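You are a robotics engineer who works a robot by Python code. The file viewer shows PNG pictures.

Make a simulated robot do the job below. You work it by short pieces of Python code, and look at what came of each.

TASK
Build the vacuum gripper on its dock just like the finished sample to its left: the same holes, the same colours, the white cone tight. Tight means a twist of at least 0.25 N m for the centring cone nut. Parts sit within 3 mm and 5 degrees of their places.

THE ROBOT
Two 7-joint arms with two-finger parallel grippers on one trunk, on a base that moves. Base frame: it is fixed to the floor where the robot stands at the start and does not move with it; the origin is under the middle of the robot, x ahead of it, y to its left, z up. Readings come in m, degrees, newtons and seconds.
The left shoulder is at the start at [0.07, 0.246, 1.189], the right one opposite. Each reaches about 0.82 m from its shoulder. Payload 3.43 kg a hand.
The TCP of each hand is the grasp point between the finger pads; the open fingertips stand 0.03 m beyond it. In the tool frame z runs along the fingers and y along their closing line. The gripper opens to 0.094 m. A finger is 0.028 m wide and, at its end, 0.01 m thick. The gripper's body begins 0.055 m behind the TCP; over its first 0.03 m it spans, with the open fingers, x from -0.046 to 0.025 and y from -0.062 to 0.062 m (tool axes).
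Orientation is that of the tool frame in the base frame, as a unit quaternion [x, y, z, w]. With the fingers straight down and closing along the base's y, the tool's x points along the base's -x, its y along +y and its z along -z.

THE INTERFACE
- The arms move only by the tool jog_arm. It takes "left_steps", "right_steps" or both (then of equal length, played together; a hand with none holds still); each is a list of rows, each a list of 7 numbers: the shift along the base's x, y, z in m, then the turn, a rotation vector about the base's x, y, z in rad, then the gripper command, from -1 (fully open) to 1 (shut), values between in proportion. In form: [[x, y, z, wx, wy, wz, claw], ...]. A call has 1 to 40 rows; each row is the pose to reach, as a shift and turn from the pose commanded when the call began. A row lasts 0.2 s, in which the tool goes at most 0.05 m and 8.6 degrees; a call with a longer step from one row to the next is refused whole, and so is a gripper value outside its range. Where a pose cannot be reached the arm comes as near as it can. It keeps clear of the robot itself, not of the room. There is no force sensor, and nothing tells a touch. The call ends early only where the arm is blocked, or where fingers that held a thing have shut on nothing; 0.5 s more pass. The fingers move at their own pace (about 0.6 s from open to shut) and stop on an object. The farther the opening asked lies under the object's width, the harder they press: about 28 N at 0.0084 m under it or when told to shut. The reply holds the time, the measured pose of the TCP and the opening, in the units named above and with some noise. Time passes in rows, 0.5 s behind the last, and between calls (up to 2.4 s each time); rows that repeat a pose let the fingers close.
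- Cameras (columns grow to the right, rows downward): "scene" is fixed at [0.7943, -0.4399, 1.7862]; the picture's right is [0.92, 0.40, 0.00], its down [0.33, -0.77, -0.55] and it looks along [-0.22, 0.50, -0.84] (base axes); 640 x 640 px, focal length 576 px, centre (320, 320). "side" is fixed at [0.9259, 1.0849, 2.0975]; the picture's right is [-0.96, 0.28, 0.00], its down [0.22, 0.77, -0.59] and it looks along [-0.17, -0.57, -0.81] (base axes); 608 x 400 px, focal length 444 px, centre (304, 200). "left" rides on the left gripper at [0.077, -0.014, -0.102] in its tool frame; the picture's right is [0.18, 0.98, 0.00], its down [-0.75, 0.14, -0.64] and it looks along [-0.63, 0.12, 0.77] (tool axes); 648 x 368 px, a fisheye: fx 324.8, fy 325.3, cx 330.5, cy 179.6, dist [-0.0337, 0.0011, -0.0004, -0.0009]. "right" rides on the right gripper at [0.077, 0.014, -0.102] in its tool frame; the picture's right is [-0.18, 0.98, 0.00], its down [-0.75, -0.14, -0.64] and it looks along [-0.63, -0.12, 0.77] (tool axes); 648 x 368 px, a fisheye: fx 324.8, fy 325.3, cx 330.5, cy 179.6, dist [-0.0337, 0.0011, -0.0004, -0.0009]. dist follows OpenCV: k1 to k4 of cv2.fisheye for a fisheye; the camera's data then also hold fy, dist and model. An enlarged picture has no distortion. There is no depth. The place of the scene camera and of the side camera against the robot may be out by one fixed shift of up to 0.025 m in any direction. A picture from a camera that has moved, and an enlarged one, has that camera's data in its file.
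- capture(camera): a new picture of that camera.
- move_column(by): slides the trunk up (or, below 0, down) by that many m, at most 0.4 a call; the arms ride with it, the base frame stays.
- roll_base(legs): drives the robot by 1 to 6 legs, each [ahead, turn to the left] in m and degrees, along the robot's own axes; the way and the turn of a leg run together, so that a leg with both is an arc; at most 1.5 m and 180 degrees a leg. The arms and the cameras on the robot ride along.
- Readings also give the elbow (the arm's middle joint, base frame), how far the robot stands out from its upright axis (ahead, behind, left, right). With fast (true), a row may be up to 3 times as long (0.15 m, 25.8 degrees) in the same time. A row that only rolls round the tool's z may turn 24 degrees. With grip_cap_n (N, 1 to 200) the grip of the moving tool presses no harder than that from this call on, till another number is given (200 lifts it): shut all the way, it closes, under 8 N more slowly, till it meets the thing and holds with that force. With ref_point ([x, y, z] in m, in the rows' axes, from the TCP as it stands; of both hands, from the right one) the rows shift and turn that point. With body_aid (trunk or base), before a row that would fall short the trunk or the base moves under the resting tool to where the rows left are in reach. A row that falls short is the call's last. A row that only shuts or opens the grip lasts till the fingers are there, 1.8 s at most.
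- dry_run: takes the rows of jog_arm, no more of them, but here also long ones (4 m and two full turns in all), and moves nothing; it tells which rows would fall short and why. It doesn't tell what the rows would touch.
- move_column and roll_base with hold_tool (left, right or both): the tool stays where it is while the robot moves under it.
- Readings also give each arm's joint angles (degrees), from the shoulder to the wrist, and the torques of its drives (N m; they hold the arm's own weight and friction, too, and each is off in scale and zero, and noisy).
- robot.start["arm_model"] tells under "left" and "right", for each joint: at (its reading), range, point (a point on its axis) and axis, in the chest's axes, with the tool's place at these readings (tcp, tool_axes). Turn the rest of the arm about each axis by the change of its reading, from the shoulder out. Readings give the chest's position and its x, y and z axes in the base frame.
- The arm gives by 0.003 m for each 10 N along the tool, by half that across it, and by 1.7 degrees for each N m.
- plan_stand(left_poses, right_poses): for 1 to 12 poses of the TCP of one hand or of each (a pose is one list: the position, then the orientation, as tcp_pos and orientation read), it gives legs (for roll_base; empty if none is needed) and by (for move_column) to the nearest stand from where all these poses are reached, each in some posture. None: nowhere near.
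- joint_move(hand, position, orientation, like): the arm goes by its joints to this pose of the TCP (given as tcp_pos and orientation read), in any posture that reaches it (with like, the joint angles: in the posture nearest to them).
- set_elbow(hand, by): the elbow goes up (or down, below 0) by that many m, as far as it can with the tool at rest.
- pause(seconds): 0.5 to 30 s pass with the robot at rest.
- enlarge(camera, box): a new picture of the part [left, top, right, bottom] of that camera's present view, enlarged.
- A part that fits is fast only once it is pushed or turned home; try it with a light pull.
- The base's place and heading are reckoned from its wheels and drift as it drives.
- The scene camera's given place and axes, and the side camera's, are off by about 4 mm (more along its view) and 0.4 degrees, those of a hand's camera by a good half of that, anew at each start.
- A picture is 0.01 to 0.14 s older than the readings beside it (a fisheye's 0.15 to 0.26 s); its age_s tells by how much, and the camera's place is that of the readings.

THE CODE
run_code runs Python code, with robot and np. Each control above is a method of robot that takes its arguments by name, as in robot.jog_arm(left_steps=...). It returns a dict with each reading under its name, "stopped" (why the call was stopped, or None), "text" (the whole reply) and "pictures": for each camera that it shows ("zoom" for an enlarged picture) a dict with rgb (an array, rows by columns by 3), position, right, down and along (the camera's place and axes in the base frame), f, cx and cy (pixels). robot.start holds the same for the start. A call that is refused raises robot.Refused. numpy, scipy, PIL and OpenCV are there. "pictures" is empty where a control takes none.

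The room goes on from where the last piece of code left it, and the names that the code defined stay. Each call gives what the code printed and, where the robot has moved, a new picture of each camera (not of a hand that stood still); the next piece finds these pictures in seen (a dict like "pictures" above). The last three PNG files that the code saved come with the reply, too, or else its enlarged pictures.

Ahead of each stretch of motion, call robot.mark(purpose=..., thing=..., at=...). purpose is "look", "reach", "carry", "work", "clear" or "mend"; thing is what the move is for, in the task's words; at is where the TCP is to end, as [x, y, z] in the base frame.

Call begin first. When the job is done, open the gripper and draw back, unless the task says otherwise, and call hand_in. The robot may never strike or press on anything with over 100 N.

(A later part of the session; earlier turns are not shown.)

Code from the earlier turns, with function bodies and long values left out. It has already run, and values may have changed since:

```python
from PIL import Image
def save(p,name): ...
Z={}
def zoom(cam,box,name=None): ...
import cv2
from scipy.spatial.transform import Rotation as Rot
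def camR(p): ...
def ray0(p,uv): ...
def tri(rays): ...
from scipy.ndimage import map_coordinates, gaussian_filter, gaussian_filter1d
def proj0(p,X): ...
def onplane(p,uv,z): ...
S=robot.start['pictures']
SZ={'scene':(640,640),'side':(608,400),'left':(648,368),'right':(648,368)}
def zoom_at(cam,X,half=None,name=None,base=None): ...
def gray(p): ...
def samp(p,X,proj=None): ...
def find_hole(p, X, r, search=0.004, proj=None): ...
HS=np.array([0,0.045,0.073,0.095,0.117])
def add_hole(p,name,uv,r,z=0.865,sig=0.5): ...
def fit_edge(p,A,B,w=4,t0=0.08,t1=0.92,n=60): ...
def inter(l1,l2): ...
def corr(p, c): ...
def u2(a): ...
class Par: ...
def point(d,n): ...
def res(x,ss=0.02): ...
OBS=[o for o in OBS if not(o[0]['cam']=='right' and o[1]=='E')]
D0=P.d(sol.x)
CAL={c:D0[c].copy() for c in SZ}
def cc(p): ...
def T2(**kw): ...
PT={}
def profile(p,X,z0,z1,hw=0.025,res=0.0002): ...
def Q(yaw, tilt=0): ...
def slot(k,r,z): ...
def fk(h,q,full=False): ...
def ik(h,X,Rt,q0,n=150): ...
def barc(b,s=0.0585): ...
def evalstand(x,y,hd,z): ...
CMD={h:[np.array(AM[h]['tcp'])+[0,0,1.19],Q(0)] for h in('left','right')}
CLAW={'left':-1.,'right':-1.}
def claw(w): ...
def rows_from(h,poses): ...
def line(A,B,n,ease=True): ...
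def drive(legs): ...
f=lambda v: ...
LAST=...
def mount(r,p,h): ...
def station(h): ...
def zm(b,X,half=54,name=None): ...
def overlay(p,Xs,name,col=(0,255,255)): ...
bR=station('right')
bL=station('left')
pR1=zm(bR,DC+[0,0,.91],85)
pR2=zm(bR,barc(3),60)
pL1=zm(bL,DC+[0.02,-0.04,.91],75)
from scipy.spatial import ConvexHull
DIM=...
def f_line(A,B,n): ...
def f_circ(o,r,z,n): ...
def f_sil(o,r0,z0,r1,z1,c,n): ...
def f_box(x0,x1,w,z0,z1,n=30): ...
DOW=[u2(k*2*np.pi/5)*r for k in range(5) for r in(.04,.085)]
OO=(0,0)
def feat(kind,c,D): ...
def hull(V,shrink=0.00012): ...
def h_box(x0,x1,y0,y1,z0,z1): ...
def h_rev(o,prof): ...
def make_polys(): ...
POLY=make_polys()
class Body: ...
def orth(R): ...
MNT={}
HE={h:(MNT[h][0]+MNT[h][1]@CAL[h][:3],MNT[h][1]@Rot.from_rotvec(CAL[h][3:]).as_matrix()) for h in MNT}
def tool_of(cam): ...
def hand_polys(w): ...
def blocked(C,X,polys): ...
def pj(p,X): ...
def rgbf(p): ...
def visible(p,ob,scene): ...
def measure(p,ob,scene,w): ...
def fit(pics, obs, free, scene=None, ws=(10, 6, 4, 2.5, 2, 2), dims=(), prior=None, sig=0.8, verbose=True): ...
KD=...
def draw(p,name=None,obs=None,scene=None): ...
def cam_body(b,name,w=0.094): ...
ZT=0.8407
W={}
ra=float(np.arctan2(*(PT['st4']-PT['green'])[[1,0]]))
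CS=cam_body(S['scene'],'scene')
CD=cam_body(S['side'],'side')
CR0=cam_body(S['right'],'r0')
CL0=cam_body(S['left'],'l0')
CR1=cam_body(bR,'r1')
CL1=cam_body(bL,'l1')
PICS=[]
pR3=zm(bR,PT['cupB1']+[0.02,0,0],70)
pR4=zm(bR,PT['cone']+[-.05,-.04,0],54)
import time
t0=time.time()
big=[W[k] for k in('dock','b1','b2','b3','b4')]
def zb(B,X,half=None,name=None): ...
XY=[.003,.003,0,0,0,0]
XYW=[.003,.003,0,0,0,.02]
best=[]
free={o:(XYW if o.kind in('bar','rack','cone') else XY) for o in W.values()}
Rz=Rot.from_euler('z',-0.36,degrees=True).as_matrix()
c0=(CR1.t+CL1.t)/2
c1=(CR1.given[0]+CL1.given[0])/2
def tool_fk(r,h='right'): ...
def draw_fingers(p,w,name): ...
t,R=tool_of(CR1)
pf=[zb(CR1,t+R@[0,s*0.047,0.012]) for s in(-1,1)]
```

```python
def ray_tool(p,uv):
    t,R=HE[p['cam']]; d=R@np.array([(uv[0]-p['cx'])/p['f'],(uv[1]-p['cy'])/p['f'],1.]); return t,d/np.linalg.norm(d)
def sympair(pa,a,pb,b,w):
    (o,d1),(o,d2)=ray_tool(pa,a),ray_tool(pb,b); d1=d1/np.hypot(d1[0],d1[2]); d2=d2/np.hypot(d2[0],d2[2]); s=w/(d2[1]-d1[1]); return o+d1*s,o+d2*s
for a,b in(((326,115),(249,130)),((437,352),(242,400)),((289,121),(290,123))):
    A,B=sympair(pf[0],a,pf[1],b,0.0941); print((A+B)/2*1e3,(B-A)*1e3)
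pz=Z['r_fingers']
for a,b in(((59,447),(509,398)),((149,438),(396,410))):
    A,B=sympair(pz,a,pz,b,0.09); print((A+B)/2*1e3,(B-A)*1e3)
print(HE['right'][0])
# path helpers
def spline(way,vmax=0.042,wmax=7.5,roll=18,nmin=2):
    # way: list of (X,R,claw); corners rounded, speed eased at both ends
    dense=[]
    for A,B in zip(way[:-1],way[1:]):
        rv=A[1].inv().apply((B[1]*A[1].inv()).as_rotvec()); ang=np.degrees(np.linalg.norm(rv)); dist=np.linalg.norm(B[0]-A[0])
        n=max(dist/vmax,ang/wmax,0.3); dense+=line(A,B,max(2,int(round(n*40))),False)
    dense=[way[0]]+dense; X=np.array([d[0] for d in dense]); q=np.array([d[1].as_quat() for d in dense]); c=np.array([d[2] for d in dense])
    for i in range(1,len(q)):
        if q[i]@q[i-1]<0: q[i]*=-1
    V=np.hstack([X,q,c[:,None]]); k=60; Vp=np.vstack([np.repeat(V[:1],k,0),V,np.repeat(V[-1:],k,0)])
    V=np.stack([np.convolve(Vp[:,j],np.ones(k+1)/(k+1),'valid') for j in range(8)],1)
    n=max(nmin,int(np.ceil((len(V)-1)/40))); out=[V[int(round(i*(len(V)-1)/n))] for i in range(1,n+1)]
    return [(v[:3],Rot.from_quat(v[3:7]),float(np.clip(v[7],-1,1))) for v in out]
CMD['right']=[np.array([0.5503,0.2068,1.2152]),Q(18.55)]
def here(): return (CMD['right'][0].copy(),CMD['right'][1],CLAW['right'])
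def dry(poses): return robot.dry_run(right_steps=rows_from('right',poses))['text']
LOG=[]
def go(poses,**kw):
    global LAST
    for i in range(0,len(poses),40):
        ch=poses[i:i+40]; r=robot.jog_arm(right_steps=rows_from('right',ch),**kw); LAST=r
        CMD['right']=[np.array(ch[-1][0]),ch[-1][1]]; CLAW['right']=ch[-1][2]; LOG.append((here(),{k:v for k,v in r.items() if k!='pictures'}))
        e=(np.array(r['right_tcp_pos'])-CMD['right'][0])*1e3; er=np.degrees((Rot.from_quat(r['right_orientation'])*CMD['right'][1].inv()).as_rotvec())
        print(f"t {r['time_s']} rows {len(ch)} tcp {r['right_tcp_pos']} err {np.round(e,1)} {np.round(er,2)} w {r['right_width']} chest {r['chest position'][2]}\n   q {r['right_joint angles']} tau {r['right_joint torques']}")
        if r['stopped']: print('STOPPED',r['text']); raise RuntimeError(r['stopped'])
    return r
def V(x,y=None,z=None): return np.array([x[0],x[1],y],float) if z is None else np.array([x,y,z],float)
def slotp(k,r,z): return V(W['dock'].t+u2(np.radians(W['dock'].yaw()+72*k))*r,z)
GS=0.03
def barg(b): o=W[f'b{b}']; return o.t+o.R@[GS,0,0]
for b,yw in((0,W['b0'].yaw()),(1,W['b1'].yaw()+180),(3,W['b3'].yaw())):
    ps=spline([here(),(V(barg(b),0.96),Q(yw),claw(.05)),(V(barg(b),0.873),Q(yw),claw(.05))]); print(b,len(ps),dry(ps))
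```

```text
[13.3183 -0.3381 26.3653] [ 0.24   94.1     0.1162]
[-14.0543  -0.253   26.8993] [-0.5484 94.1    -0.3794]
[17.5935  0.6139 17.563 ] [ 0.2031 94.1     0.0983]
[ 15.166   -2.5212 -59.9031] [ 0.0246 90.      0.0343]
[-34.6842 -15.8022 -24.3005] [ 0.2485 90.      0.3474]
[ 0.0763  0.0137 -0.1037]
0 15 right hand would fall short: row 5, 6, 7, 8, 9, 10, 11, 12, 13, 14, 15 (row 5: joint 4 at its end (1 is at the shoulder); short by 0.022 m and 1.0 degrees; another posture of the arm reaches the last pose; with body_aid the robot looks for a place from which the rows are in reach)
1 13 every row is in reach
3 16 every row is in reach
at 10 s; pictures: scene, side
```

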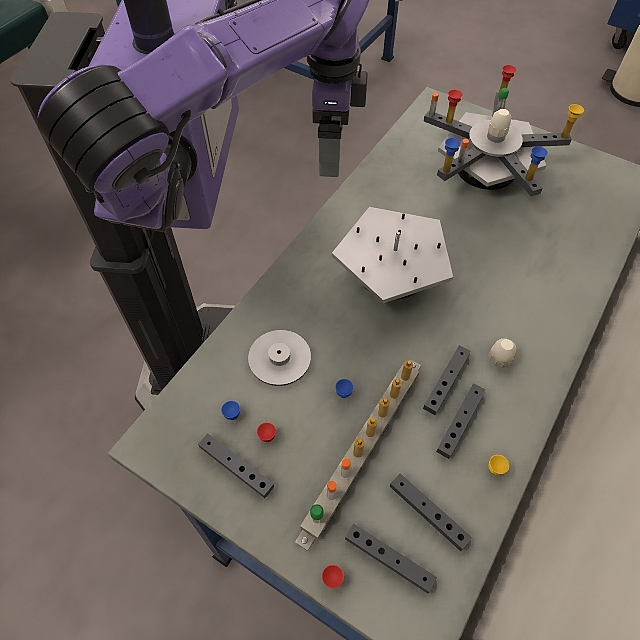

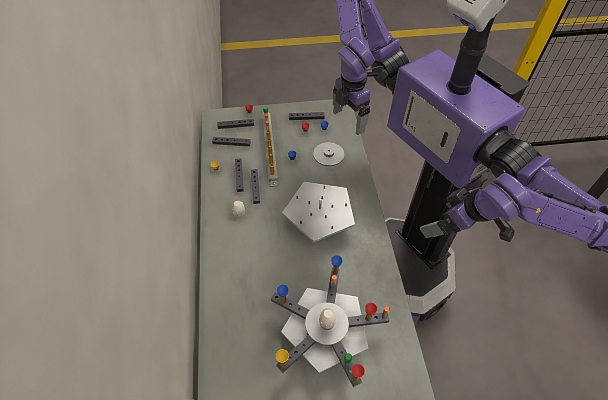

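```python
HE['right']=(HE['right'][0]+[0.0004,0.0003,0],HE['right'][1])
ERR=[np.zeros(3),Rot.identity()]   # tool as seen by the camera = command + ERR
HELD={}; STA=[]
def tgt(X,R,w): return (np.array(X,float)-ERR[0],ERR[1].inv()*R,1. if w==0 else claw(w))
def cur(): return CMD['right'][0]+ERR[0],ERR[1]*CMD['right'][1]
def locate(skip=(),ws=(14,10,7,5,3,2,2),show=True,update=True):
    b=station('right'); B=cam_body(b,f'r{len(STA)+2}',LAST['right_width'])
    X,R=cur(); R=R.as_matrix(); t=X+R@HE['right'][0]
    B.t=(B.t+OFFW+t)/2; B.R=orth(B.R+R@HE['right'][1])
    pics=[]
    for box in([60,0,270,230],[225,0,435,210],[390,0,600,210]):
        p=zoom('right',box); p['cam']='right'; p['body']=B; pics.append(p)
    def carry():
        for n,(t,R) in HELD.items(): W[n].t=B.t+B.R@t; W[n].R=B.R@R
    obs=[o for o in W.values() if o.name not in HELD and o.name not in skip and np.linalg.norm(o.t-X)<0.33]; pr={B:(B.t.copy(),B.R.copy())}
    for w_ in(ws[:3],ws[3:]):
        carry(); fit(pics,obs,{B:[.0015]*3+[.005]*3},ws=w_,prior=pr,verbose=w_==ws[3:])
    carry()
    t,R=tool_of(B); e=t-CMD['right'][0]; eR=Rot.from_matrix(R)*CMD['right'][1].inv()
    if update: ERR[:]=[e,eR]
    print('tool',np.round(t*1e3,2),'vs cmd',np.round(e*1e3,2),np.round(np.degrees(eR.as_rotvec()),2),'vs given',np.round((B.t-B.given[0])*1e3,1),np.round(np.degrees(Rot.from_matrix(B.R@B.given[1].T).as_rotvec()),2),'vs reading',np.round((t-LAST['right_tcp_pos'])*1e3,1),'sd',np.round(B.sd[:3]*1e3,3))
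    B.pics=pics; B.log=LOG[-1]; STA.append(B)
    if show: Image.fromarray(np.hstack([draw(p) for p in pics])).save('view.png')
    return B
OFFW=np.zeros(3)
g=barg(1); yw=W['b1'].yaw()+180
robot.mark(purpose='reach',thing='first grey bar',at=list(V(g,0.8727)))
go(spline([here(),tgt(V(g,0.96),Q(yw),.044),tgt(V(g,0.90),Q(yw),.044)]))
B=locate()
```

```text
t 13.4 rows 13 tcp [0.8392, 0.1209, 0.9004] err [ 4.2 -1.   0.4] [ 0.28  0.38 -0.28] w 0.045 chest 1.1899
   q [98.9, 45.1, 59.7, 78.3, -54.7, -80.8, -9.8] tau [17.63, -0.66, 7.42, -1.26, -0.07, 0.01, -0.03]
r2/b1:4/180 r2/b2:180/183 r2/cone:2/8 r2/rack:4/21 r2/st4:83/113
tool [837.39 120.99 899.42] vs cmd [ 2.44 -0.91 -0.58] [ 0.12  0.43 -0.22] vs given [-1.1  0.3 -0.4] [0.07 0.09 0.05] vs reading [-1.8  0.1 -1. ] sd [0.191 0.095 0.07 ]
at 14 s; pictures: scene, right, side, view.png
```

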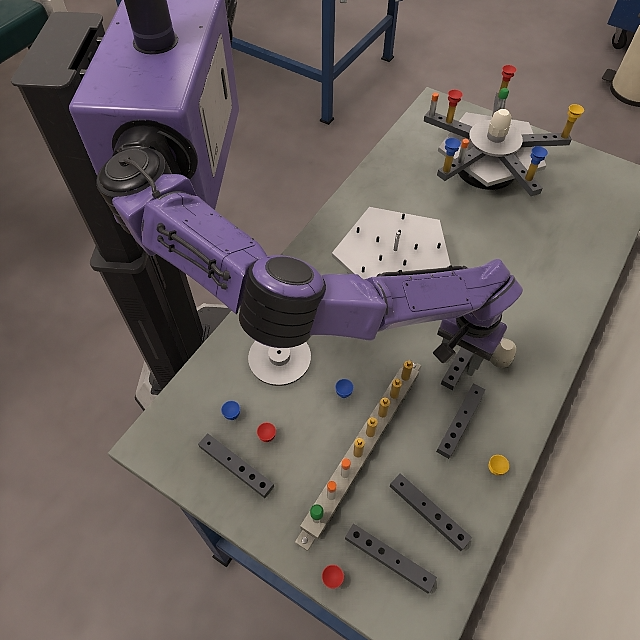

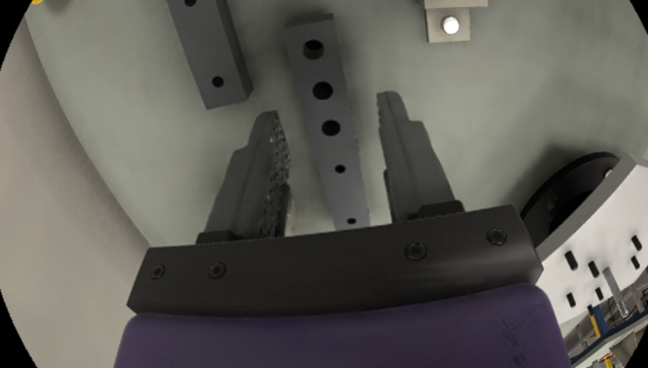

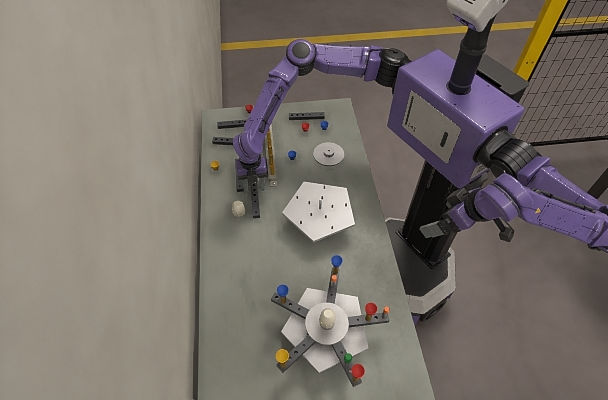

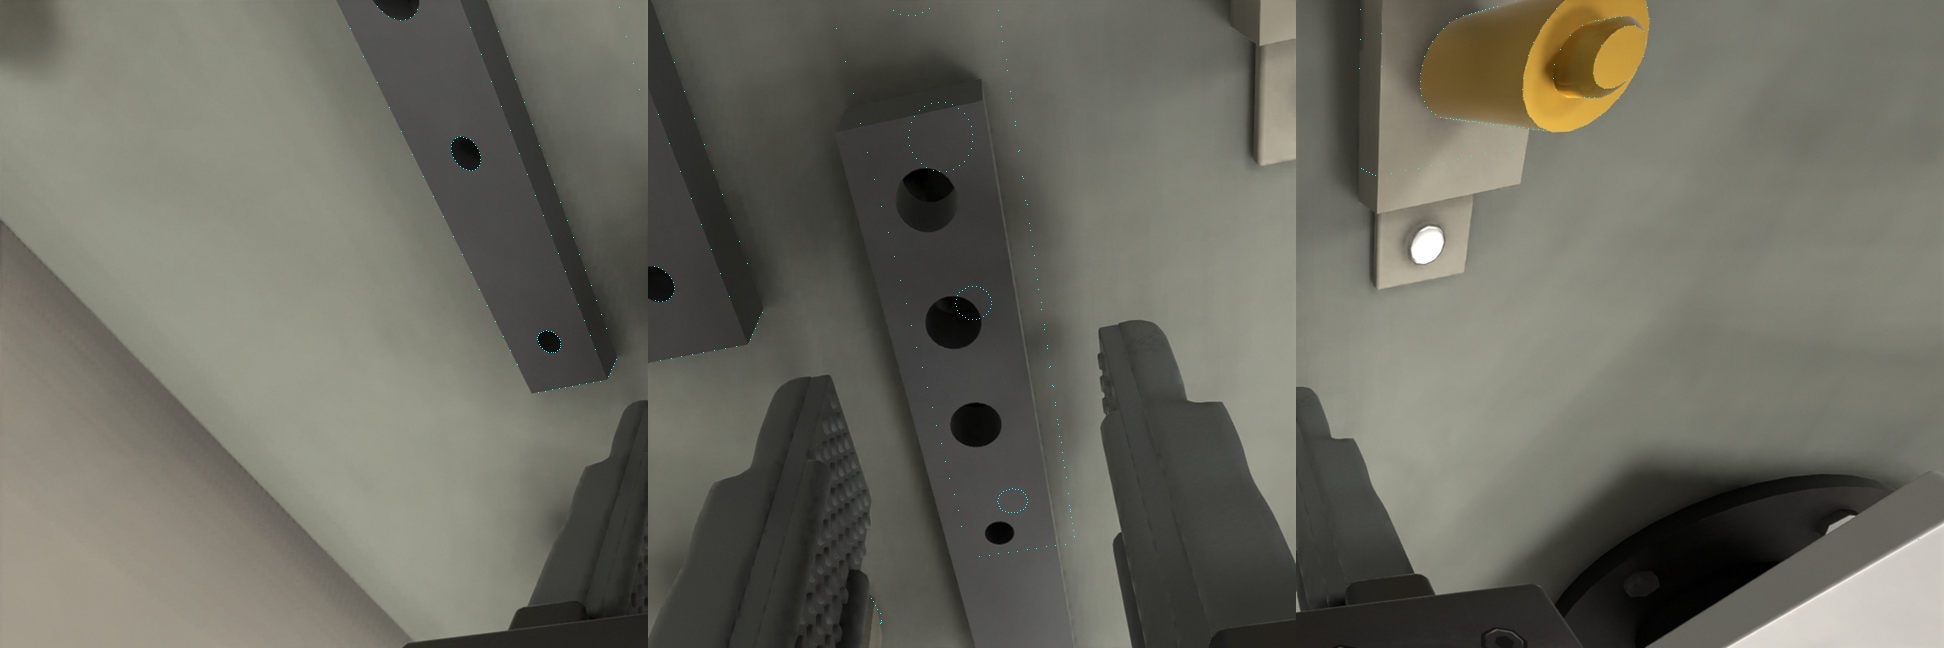

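```python
p=B.pics[1]
def onpl(p,uv,z):
    c=p['body']; d=c.R@np.array([(uv[0]-p['cx'])/p['f'],(uv[1]-p['cy'])/p['f'],1.]); return c.t+d*(z-c.t[2])/d[2]
h4=onpl(p,(927-648,200),ZT+.016); h1=onpl(p,(999-648,533),ZT+.016); print(h4,h1,np.linalg.norm(h4-h1))
print('was',W['b1']); a=np.arctan2(*(h4-h1)[[1,0]]); W['b1'].t=V(h1-u2(a)*.045,ZT); W['b1'].R=Rot.from_euler('z',a).as_matrix()
print(W['rack'].R.T@(onpl(B.pics[2],(1378-1296,213),ZT+.018)-W['rack'].t)); DIM['rl']=0.172; POLY.update(make_polys())
fit(B.pics,[W['b1']],{W['b1']:XYW}); print('now',W['b1'])
def check(names,cams=None,name='chk',upd=False,half=None):
    ims=[]
    for C in cams or (CS,CD):
        row=[]
        for n in names:
            o=W[n]; p=zb(C,o.t+o.R@([0.058,0,0.01] if o.kind=='bar' else [0,0,.02]),half); m=measure(p,o,list(W.values()),3)
            print(C.name,n,'-' if m is None else f"{int(((np.abs(m['off'])<1)&(m['wt']>.2)).sum())}/{len(m['off'])}",end='; '); row.append(p)
        print(); ims.append(row)
    return ims
ims=check(list(W))
B=locate()
draw(ims[0][1],'o1'); draw(ims[1][1],'o2');
```

```text
[0.8336 0.0876 0.8567] [0.8454 0.1587 0.8567] 0.07213910739194034
was b1: [839.84 151.5  840.7 ] yaw -99.38 lean [-0. -0.]
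[ 0.1722 -0.0158  0.018 ]
r2/b1:201/221
now b1: [852.54 203.2  840.7 ] yaw -99.22 lean [0. 0.]
scene b0 272/283; scene b1 15/283; scene b2 272/285; scene b3 258/269; scene b4 239/267; scene dock 440/609; scene disc 225/305; scene rack 123/126; scene cupB0 117/120; scene cupR0 111/115; scene cupB1 119/122; scene cupR1 90/96; scene cupY 114/118; scene cone 97/235; scene green 110/137; scene or0 106/136; scene or1 105/136; scene st0 132/146; scene st1 136/145; scene st2 129/145; scene st3 126/145; scene st4 139/145; 
side b0 283/283; side b1 34/284; side b2 118/283; side b3 168/283; side b4 211/283; side dock 572/640; side disc 266/303; side rack 142/189; side cupB0 142/143; side cupR0 143/143; side cupB1 138/139; side cupR1 120/145; side cupY 138/139; side cone 157/237; side green 30/125; side or0 24/111; side or1 32/110; side st0 84/118; side st1 99/120; side st2 91/121; side st3 82/121; side st4 94/139; 
r3/b2:181/183 r3/b1:200/221 r3/rack:5/30 r3/cone:2/7 r3/st4:85/113
tool [837.41 120.99 899.43] vs cmd [ 2.45 -0.91 -0.57] [ 0.1   0.46 -0.21] vs given [-1.   0.3 -0.4] [0.05 0.12 0.06] vs reading [-1.8  0.1 -1. ] sd [0.155 0.052 0.058]
at 14 s; pictures: view.png, o1.png, o2.png
```

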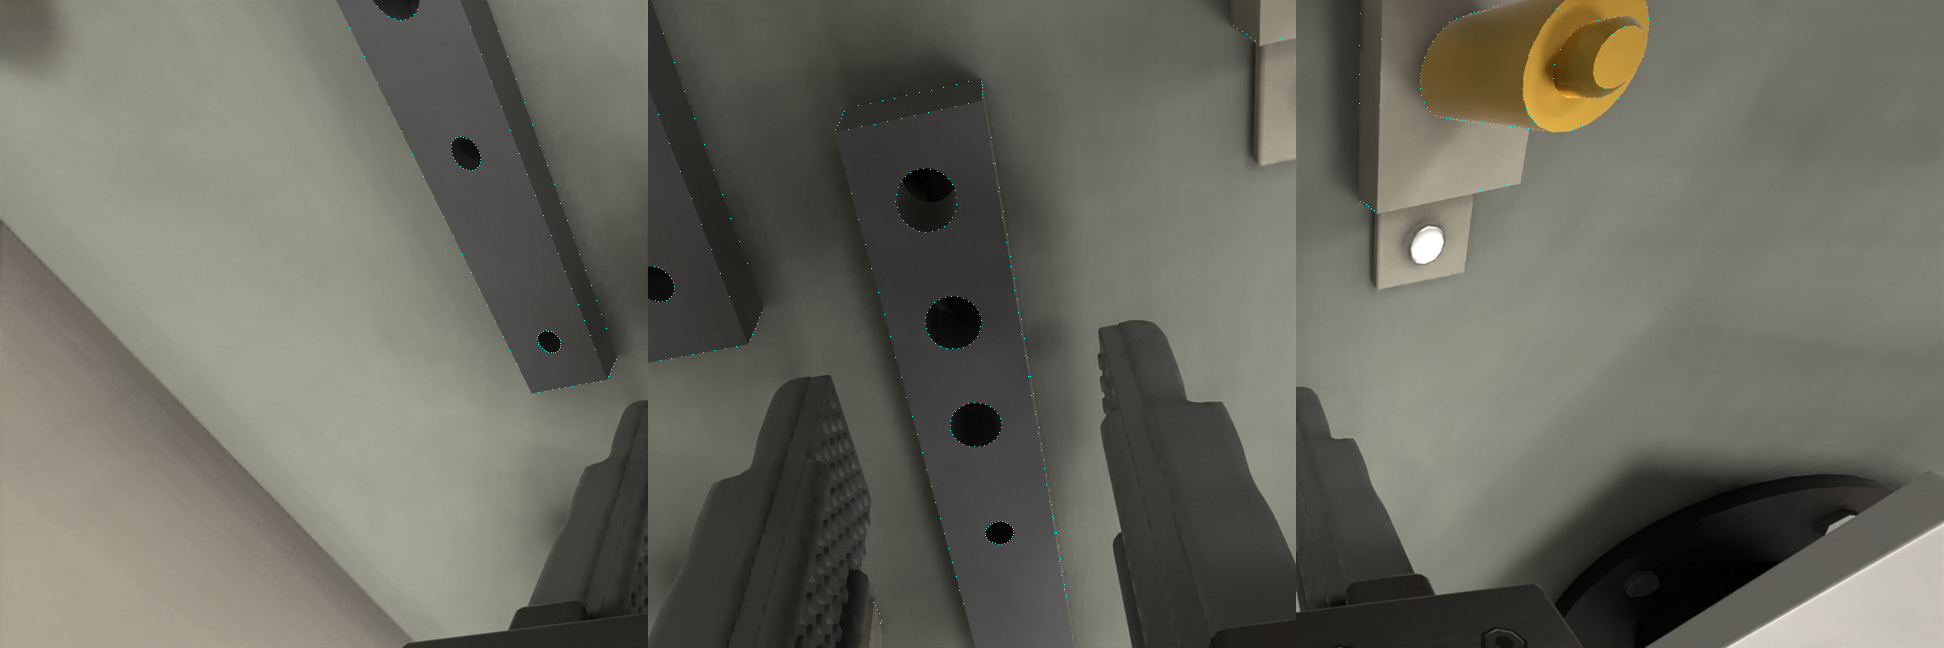

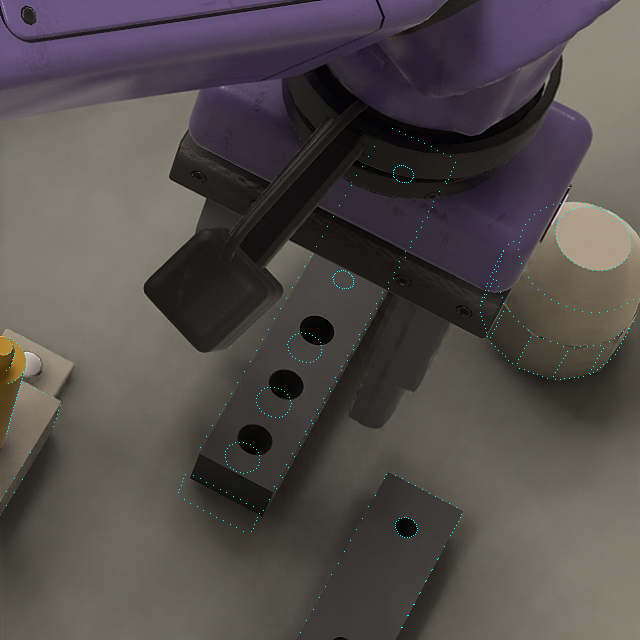

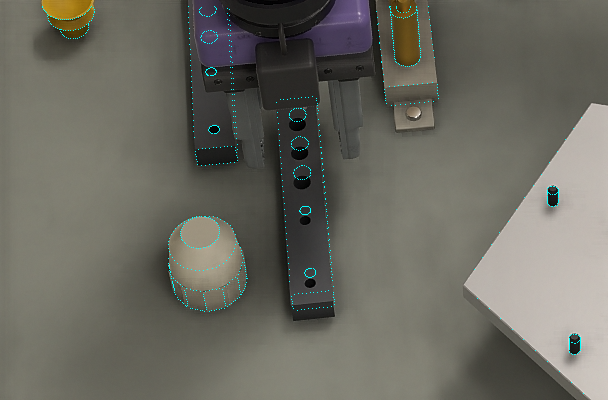

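```python
print([ (p['cam'],p['age_s']) for p in (ims[0][1],ims[1][1],B.pics[1])])
robot.mark(purpose='look',thing='first grey bar, until it lies still',at=list(map(float,cur()[0])))
r=robot.pause(seconds=1.0); LAST=r; print(r['time_s'],r['right_tcp_pos'],r['right_orientation'],r['right_joint angles'])
B=locate(skip=['b1']); ims=check(['b1']); draw(ims[0][0],'o1'); draw(ims[1][0],'o2');
```

```text
[('scene', 0.094), ('side', 0.081), ('right', 0.19)]
14.6 [0.8392, 0.1211, 0.9008] [-0.646, 0.763, 0.002, -0.001] [99.0, 45.1, 59.6, 78.4, -54.8, -80.7, -9.7]
r4/b2:180/182 r4/rack:6/30 r4/cone:2/8 r4/st4:85/111
tool [837.42 121.2  899.79] vs cmd [ 2.47 -0.7  -0.21] [ 0.1   0.34 -0.21] vs given [-1.2  0.5 -0.3] [0.03 0.04 0.08] vs reading [-1.8  0.1 -1. ] sd [0.193 0.094 0.072]
scene b1 11/283; 
side b1 35/284;
at 15 s; pictures: scene, side, view.png, o1.png, o2.png
```

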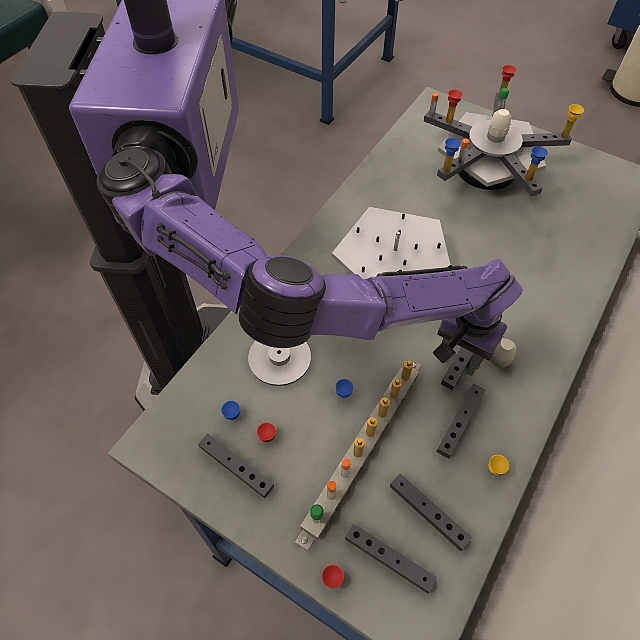

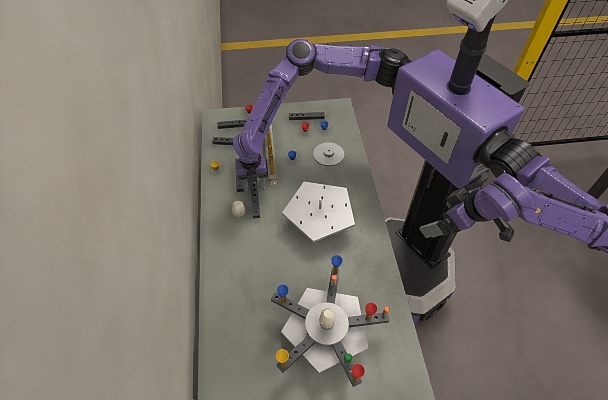

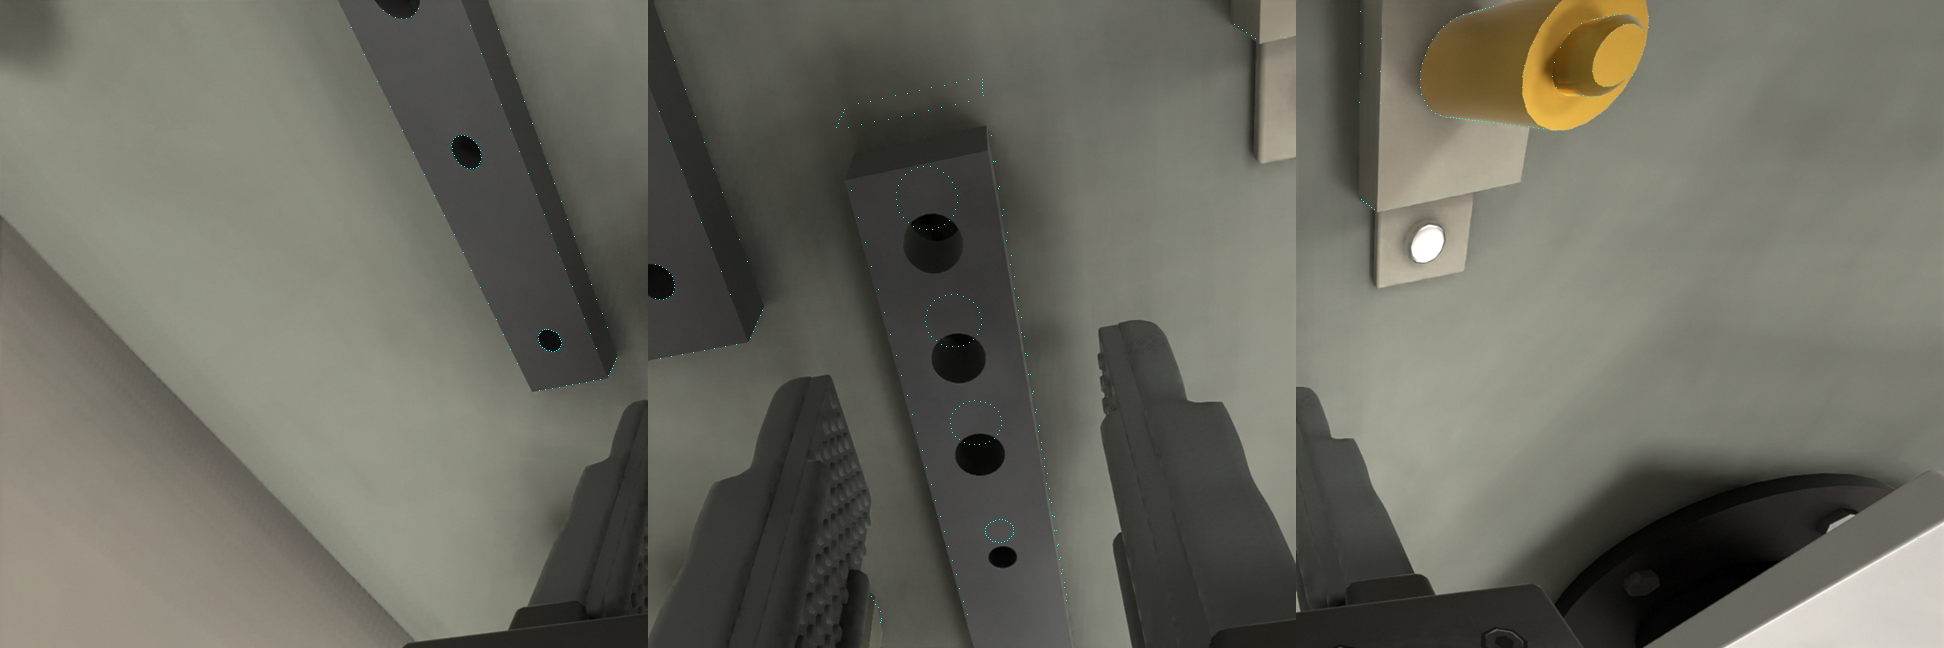

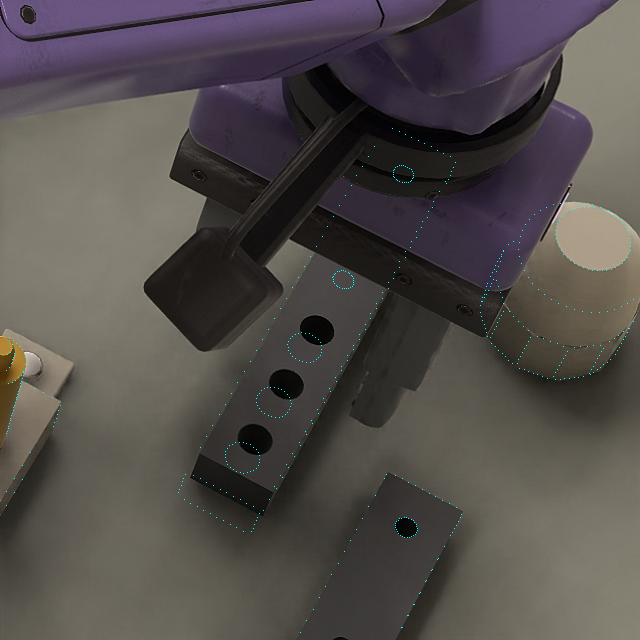

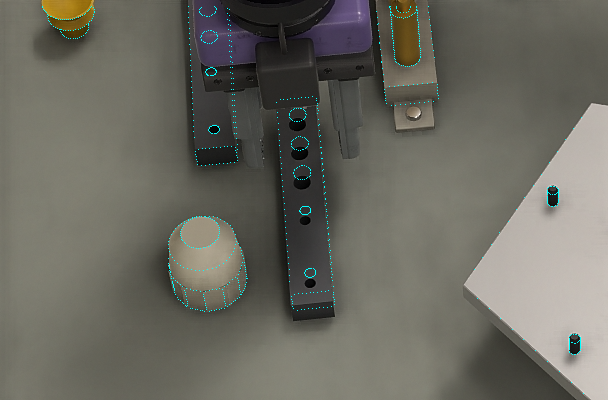

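```python
p=B.pics[1]
h4=onpl(p,(933-648,243),ZT+.016); h1=onpl(p,(1002-648,557),ZT+.016); a=np.arctan2(*(h4-h1)[[1,0]]); W['b1'].t=V(h1-u2(a)*.045,ZT); W['b1'].R=Rot.from_euler('z',a).as_matrix()
fit([ims[0][0],ims[1][0]],[W['b1']],{W['b1']:XYW},ws=(5,3,2,2)); print(W['b1'])
fit(B.pics+[ims[0][0],ims[1][0]],[W[k] for k in('b1','b2','st4')],{W['b1']:XYW,B:[.001]*3+[.005]*3},ws=(5,3,2,2)); print(W['b1'])
# rack length from the start pictures
fit(PICS+B.pics,[W['rack']],{W['rack']:XYW},ws=(5,3,2,2),dims=['rl','rw']); print(DIM['rl'],DIM['rw'],W['rack'])
B=locate(show=False)
o=W['b1']; print('cone in bar frame',o.R.T@(W['cone'].t-o.t))
g=o.t+o.R@[0.05,0,0]; yw=o.yaw()+180
robot.mark(purpose='reach',thing='first grey bar',at=list(V(g,0.8727)))
ps=spline([here(),tgt(V(g,0.897),Q(yw),.036),tgt(V(g,0.8727),Q(yw),.036)],vmax=0.016)
go(ps)
B=locate()
print('tool in bar frame',o.R.T@(tool_of(B)[0]-o.t)*1e3)
```

```text
scene/b1:178/283 side/b1:265/284
b1: [854.3  210.49 840.7 ] yaw -99.20 lean [-0.  0.]
r4/b2:180/182 r4/b1:196/217 r4/st4:81/111 scene/b1:178/283 scene/b2:67/76 scene/st4:51/53 side/b1:265/284 side/b2:92/216 side/st4:78/107
b1: [854.3  210.53 840.7 ] yaw -99.20 lean [-0.  0.]
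scene/rack:728/807 side/rack:1059/1117 r0/rack:16/23 l0/rack:86/112 l1/rack:287/444 r1/rack:228/265 r4/rack:27/30
0.17163302044506523 0.016020167389259623 rack: [734.97 -83.03 840.7 ] yaw 80.57 lean [-0.  0.]
r5/b2:180/182 r5/b1:198/217 r5/rack:26/30 r5/cone:3/8 r5/st4:80/111
tool [837.39 121.2  899.74] vs cmd [ 2.44 -0.7  -0.26] [ 0.1   0.28 -0.22] vs given [-1.4  0.6 -0.4] [ 0.02 -0.01  0.06] vs reading [-1.8  0.1 -1.1] sd [0.154 0.05  0.059]
cone in bar frame [ 0.0206  0.0583 -0.    ]
t 16.2 rows 6 tcp [0.846, 0.1629, 0.8709] err [ 2.1  1.  -2.1] [-0.    0.05 -0.1 ] w 0.0375 chest 1.1899
   q [95.0, 36.4, 59.0, 71.2, -54.8, -76.7, -10.0] tau [19.09, 0.01, 6.71, -1.39, -0.09, 0.06, 0.05]
r6/b1:171/178 r6/b2:65/67 r6/cone:14/40
tool [844.13 163.1  873.24] vs cmd [0.26 1.24 0.28] [-0.13  0.15 -0.14] vs given [-1.5 -0.2  2.3] [-0.03  0.12  0.01] vs reading [-1.9  0.2  2.3] sd [0.177 0.146 0.097]
tool in bar frame [48.4386 -2.4579 32.5378]
at 16 s; pictures: scene, right, side, view.png
```

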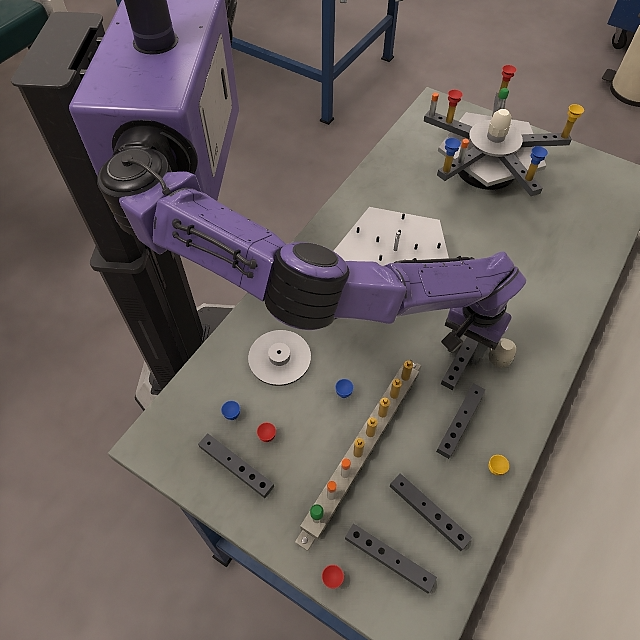

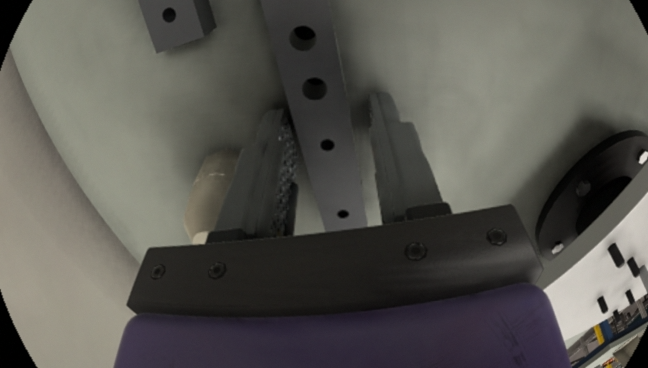

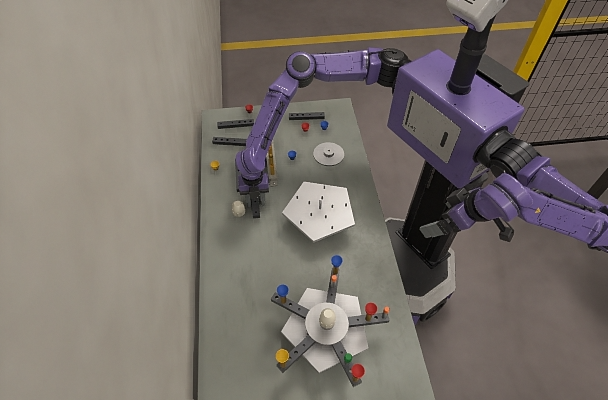

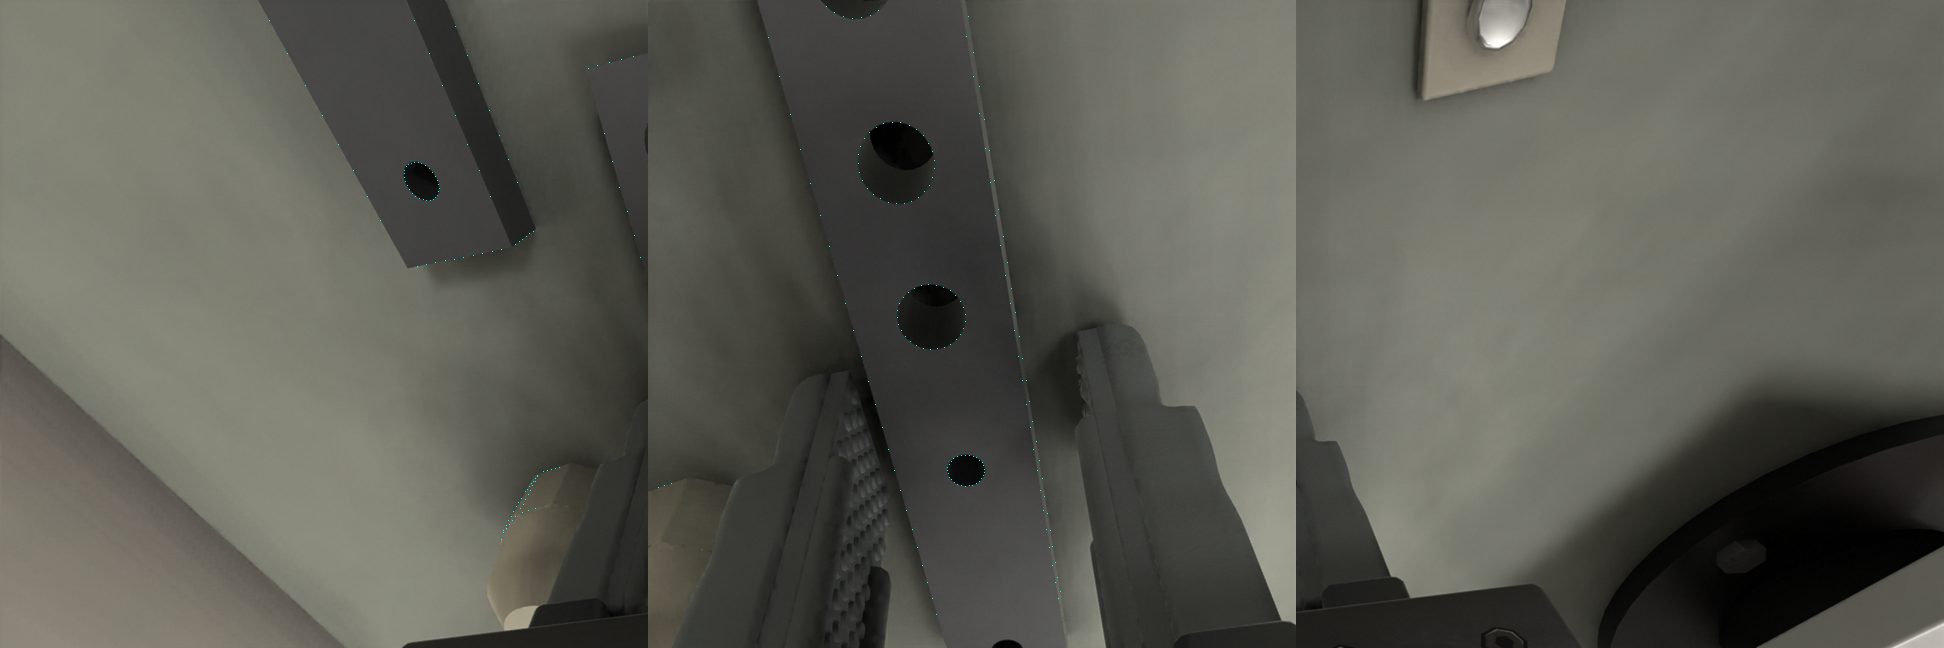

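```python
A=tgt(V(o.t+o.R@[0.0485,0,0],0.8727),Q(yw),0)
go([(A[0],A[1],claw(0.03)),A,A,A])
B=locate(skip=['b1'],show=False)
fit(B.pics,[W['b1'],W['b2']],{W['b1']:XYW,B:[.001]*3+[.003]*3},ws=(14,10,6,4,2,2)); print(W['b1'])
def inhand(B,o):
    t,R=tool_of(B); return (R.T@(o.t-t))*1e3, np.degrees(Rot.from_matrix(o.R.T@R@Q(0).as_matrix().T).as_euler('xyz'))
print('tool in bar frame',o.R.T@(tool_of(B)[0]-o.t)*1e3,inhand(B,o))
Image.fromarray(np.hstack([draw(p) for p in B.pics])).save('view.png')
```

```text
t 17.2 rows 4 tcp [0.8484, 0.1614, 0.8716] err [ 2.1 -0.  -0.8] [-0.14 -0.01 -0.03] w 0.0239 chest 1.1896
   q [93.6, 36.7, 61.2, 70.2, -55.4, -78.0, -10.2] tau [18.89, -0.48, 7.1, -1.75, 0.1, 0.08, -0.03]
r7/b2:63/67 r7/cone:27/74
tool [846.56 162.37 871.29] vs cmd [ 0.27  0.95 -1.13] [-0.19  0.21 -0.12] vs given [ 1.  -0.4  1.1] [-0.08  0.06 -0.1 ] vs reading [-1.8  1.  -0.3] sd [0.368 0.299 0.312]
r7/b1:128/139 r7/b2:63/67
b1: [854.27 210.38 840.7 ] yaw -98.93 lean [0. 0.]
tool in bar frame [48.6434 -0.2102 30.4866] (array([-48.6734,   0.0041,  30.4394]), array([ -0.0461,   0.0557, 179.7765]))
at 17 s; pictures: scene, right, side, view.png
```

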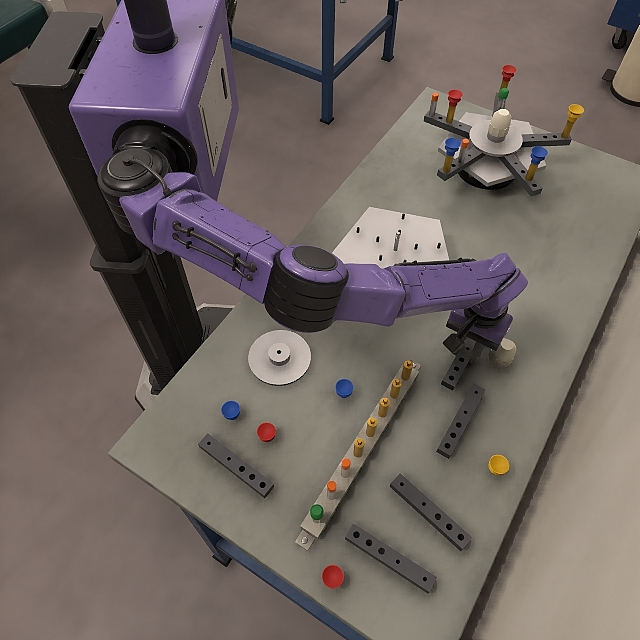

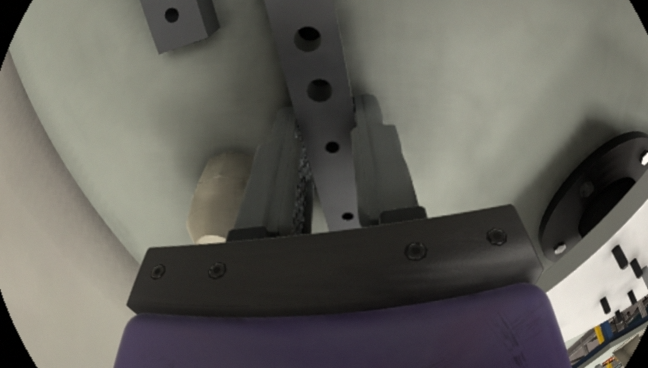

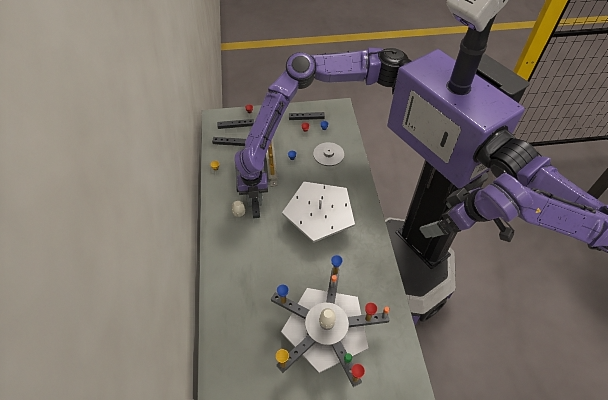

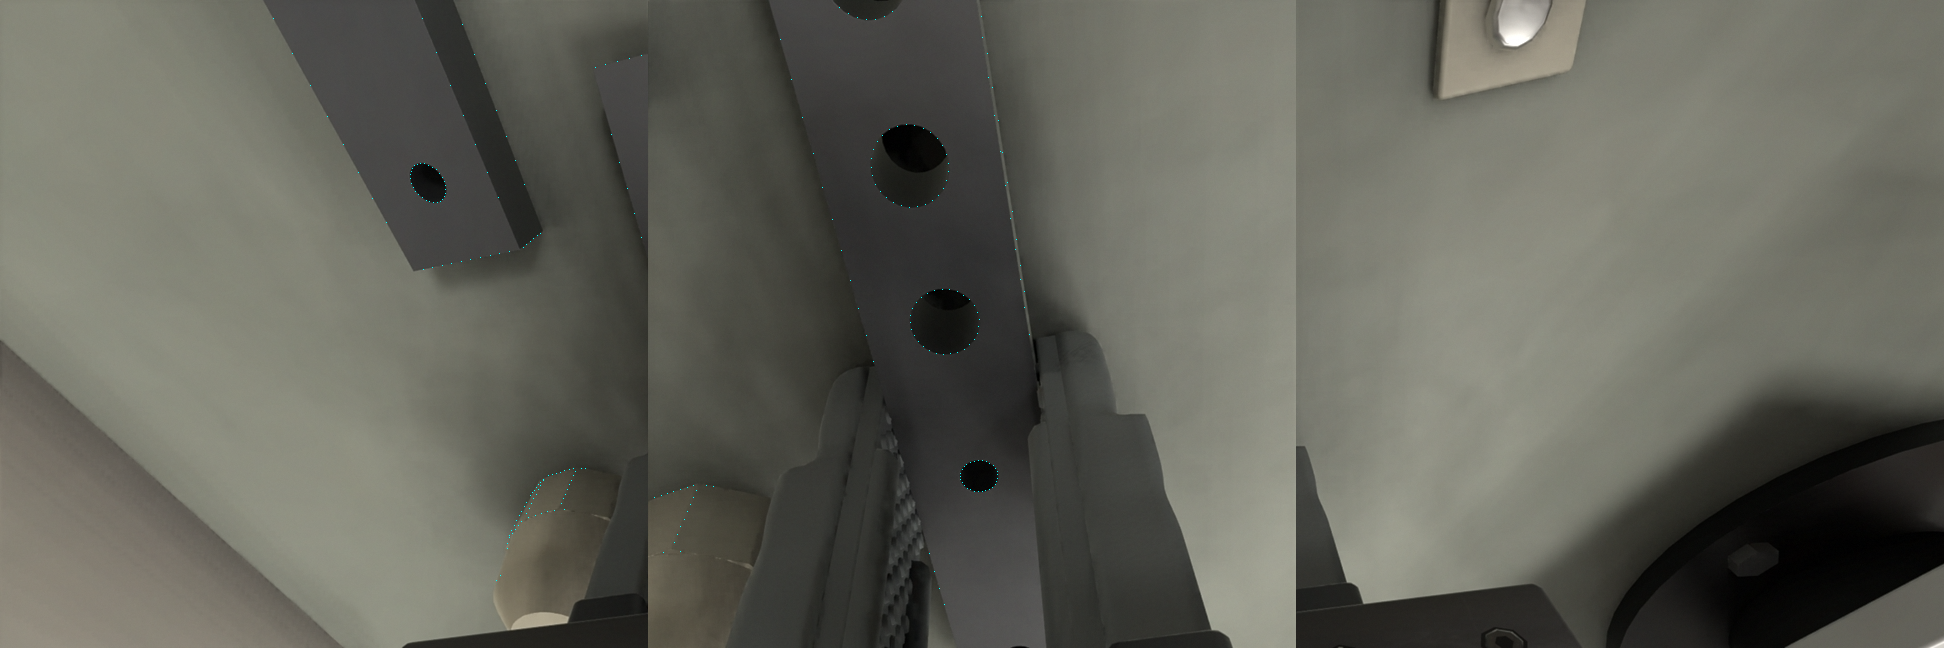

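```python
def hold(B,n): o=W[n]; HELD[n]=(B.R.T@(o.t-B.t),B.R.T@o.R)
def tool_for(n,t,R):
    th,Rh=HELD[n]; Rc=R@Rh.T; tc=t-Rc@th; Rt=Rc@HE['right'][1].T; return tc-Rt@HE['right'][0],Rot.from_matrix(Rt)
def RZ(a): return Rot.from_euler('z',a,degrees=True).as_matrix()
def settle(ps,n=2): return ps+[ps[-1]]*n
def refit_held(B,n,sg=(.0015,.0015,.001,.02,.02,.02),ws=(10,6,4,2,2,2),extra=()):
    o=W[n]; t0,R0=o.t.copy(),o.R.copy(); fit(B.pics+list(extra),[o],{o:sg},ws=ws); hold(B,n)
    print('slip in hand',np.round((o.t-t0)*1e3,2),np.round(np.degrees(Rot.from_matrix(o.R@R0.T).as_rotvec()),2),'sd',np.round(o.sd[:3]*1e3,2))
def view(B,extra=()): Image.fromarray(np.hstack([draw(p) for p in (list(extra) or B.pics)])).save('view.png')
ZP=W['dock'].t[2]
def bar_err(n,k):
    o=W[n]; e0=o.t-slotp(k,.04,ZP); e1=o.t+o.R@[.045,0,0]-slotp(k,.085,ZP); print('hole errors mm',np.round(e0*1e3,2),np.round(e1*1e3,2),o); return max(np.linalg.norm(e0[:2]),np.linalg.norm(e1[:2]))
def bar_pose(n,k,dz,w=0): return tgt(*tool_for(n,slotp(k,.04,ZP+dz),RZ(W['dock'].yaw()+72*k)),w)
hold(B,'b1')
E=bar_pose('b1',3,0.016); h=here()
robot.mark(purpose='carry',thing='first grey bar to its dowels',at=list(bar_pose('b1',3,0)[0]))
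ps=settle(spline([h,(V(h[0],1.0),h[1],1.),(V(E[0],1.0),E[1],1.),E],vmax=0.035))
print(dry(ps)); go(ps)
B=locate(show=False); refit_held(B,'b1'); bar_err('b1',3); view(B)
```

```text
every row is in reach
t 20.5 rows 16 tcp [0.6176, 0.214, 0.9569] err [ 3.2 -0.1 -1.4] [-0.13 -0.19  0.21] w 0.0239 chest 1.1894
   q [118.2, 44.0, 53.3, 124.6, -60.4, -77.6, 50.4] tau [14.27, -0.66, 7.5, -0.94, -0.02, -0.02, 0.04]
r8/b2:114/114 r8/dock:38/46 r8/cone:68/140 r8/st3:19/21 r8/st4:109/119
tool [616.3  213.94 957.18] vs cmd [ 1.94 -0.21 -1.16] [-0.11  0.03  0.09] vs given [-1.1  0.5  1.4] [ 0.02  0.11 -0.04] vs reading [-1.3 -0.1  0.3] sd [0.083 0.142 0.088]
r8/b1:111/139
slip in hand [ 0.3  -0.08  0.06] [-0.48 -1.14  0.04] sd [0.08 0.11 0.17]
hole errors mm [ 1.91 -1.12 16.15] [ 2.09 -1.21 15.96] b1: [639.14 257.06 926.87] yaw -117.17 lean [-1.32  0.41]
at 21 s; pictures: scene, right, side, view.png
```

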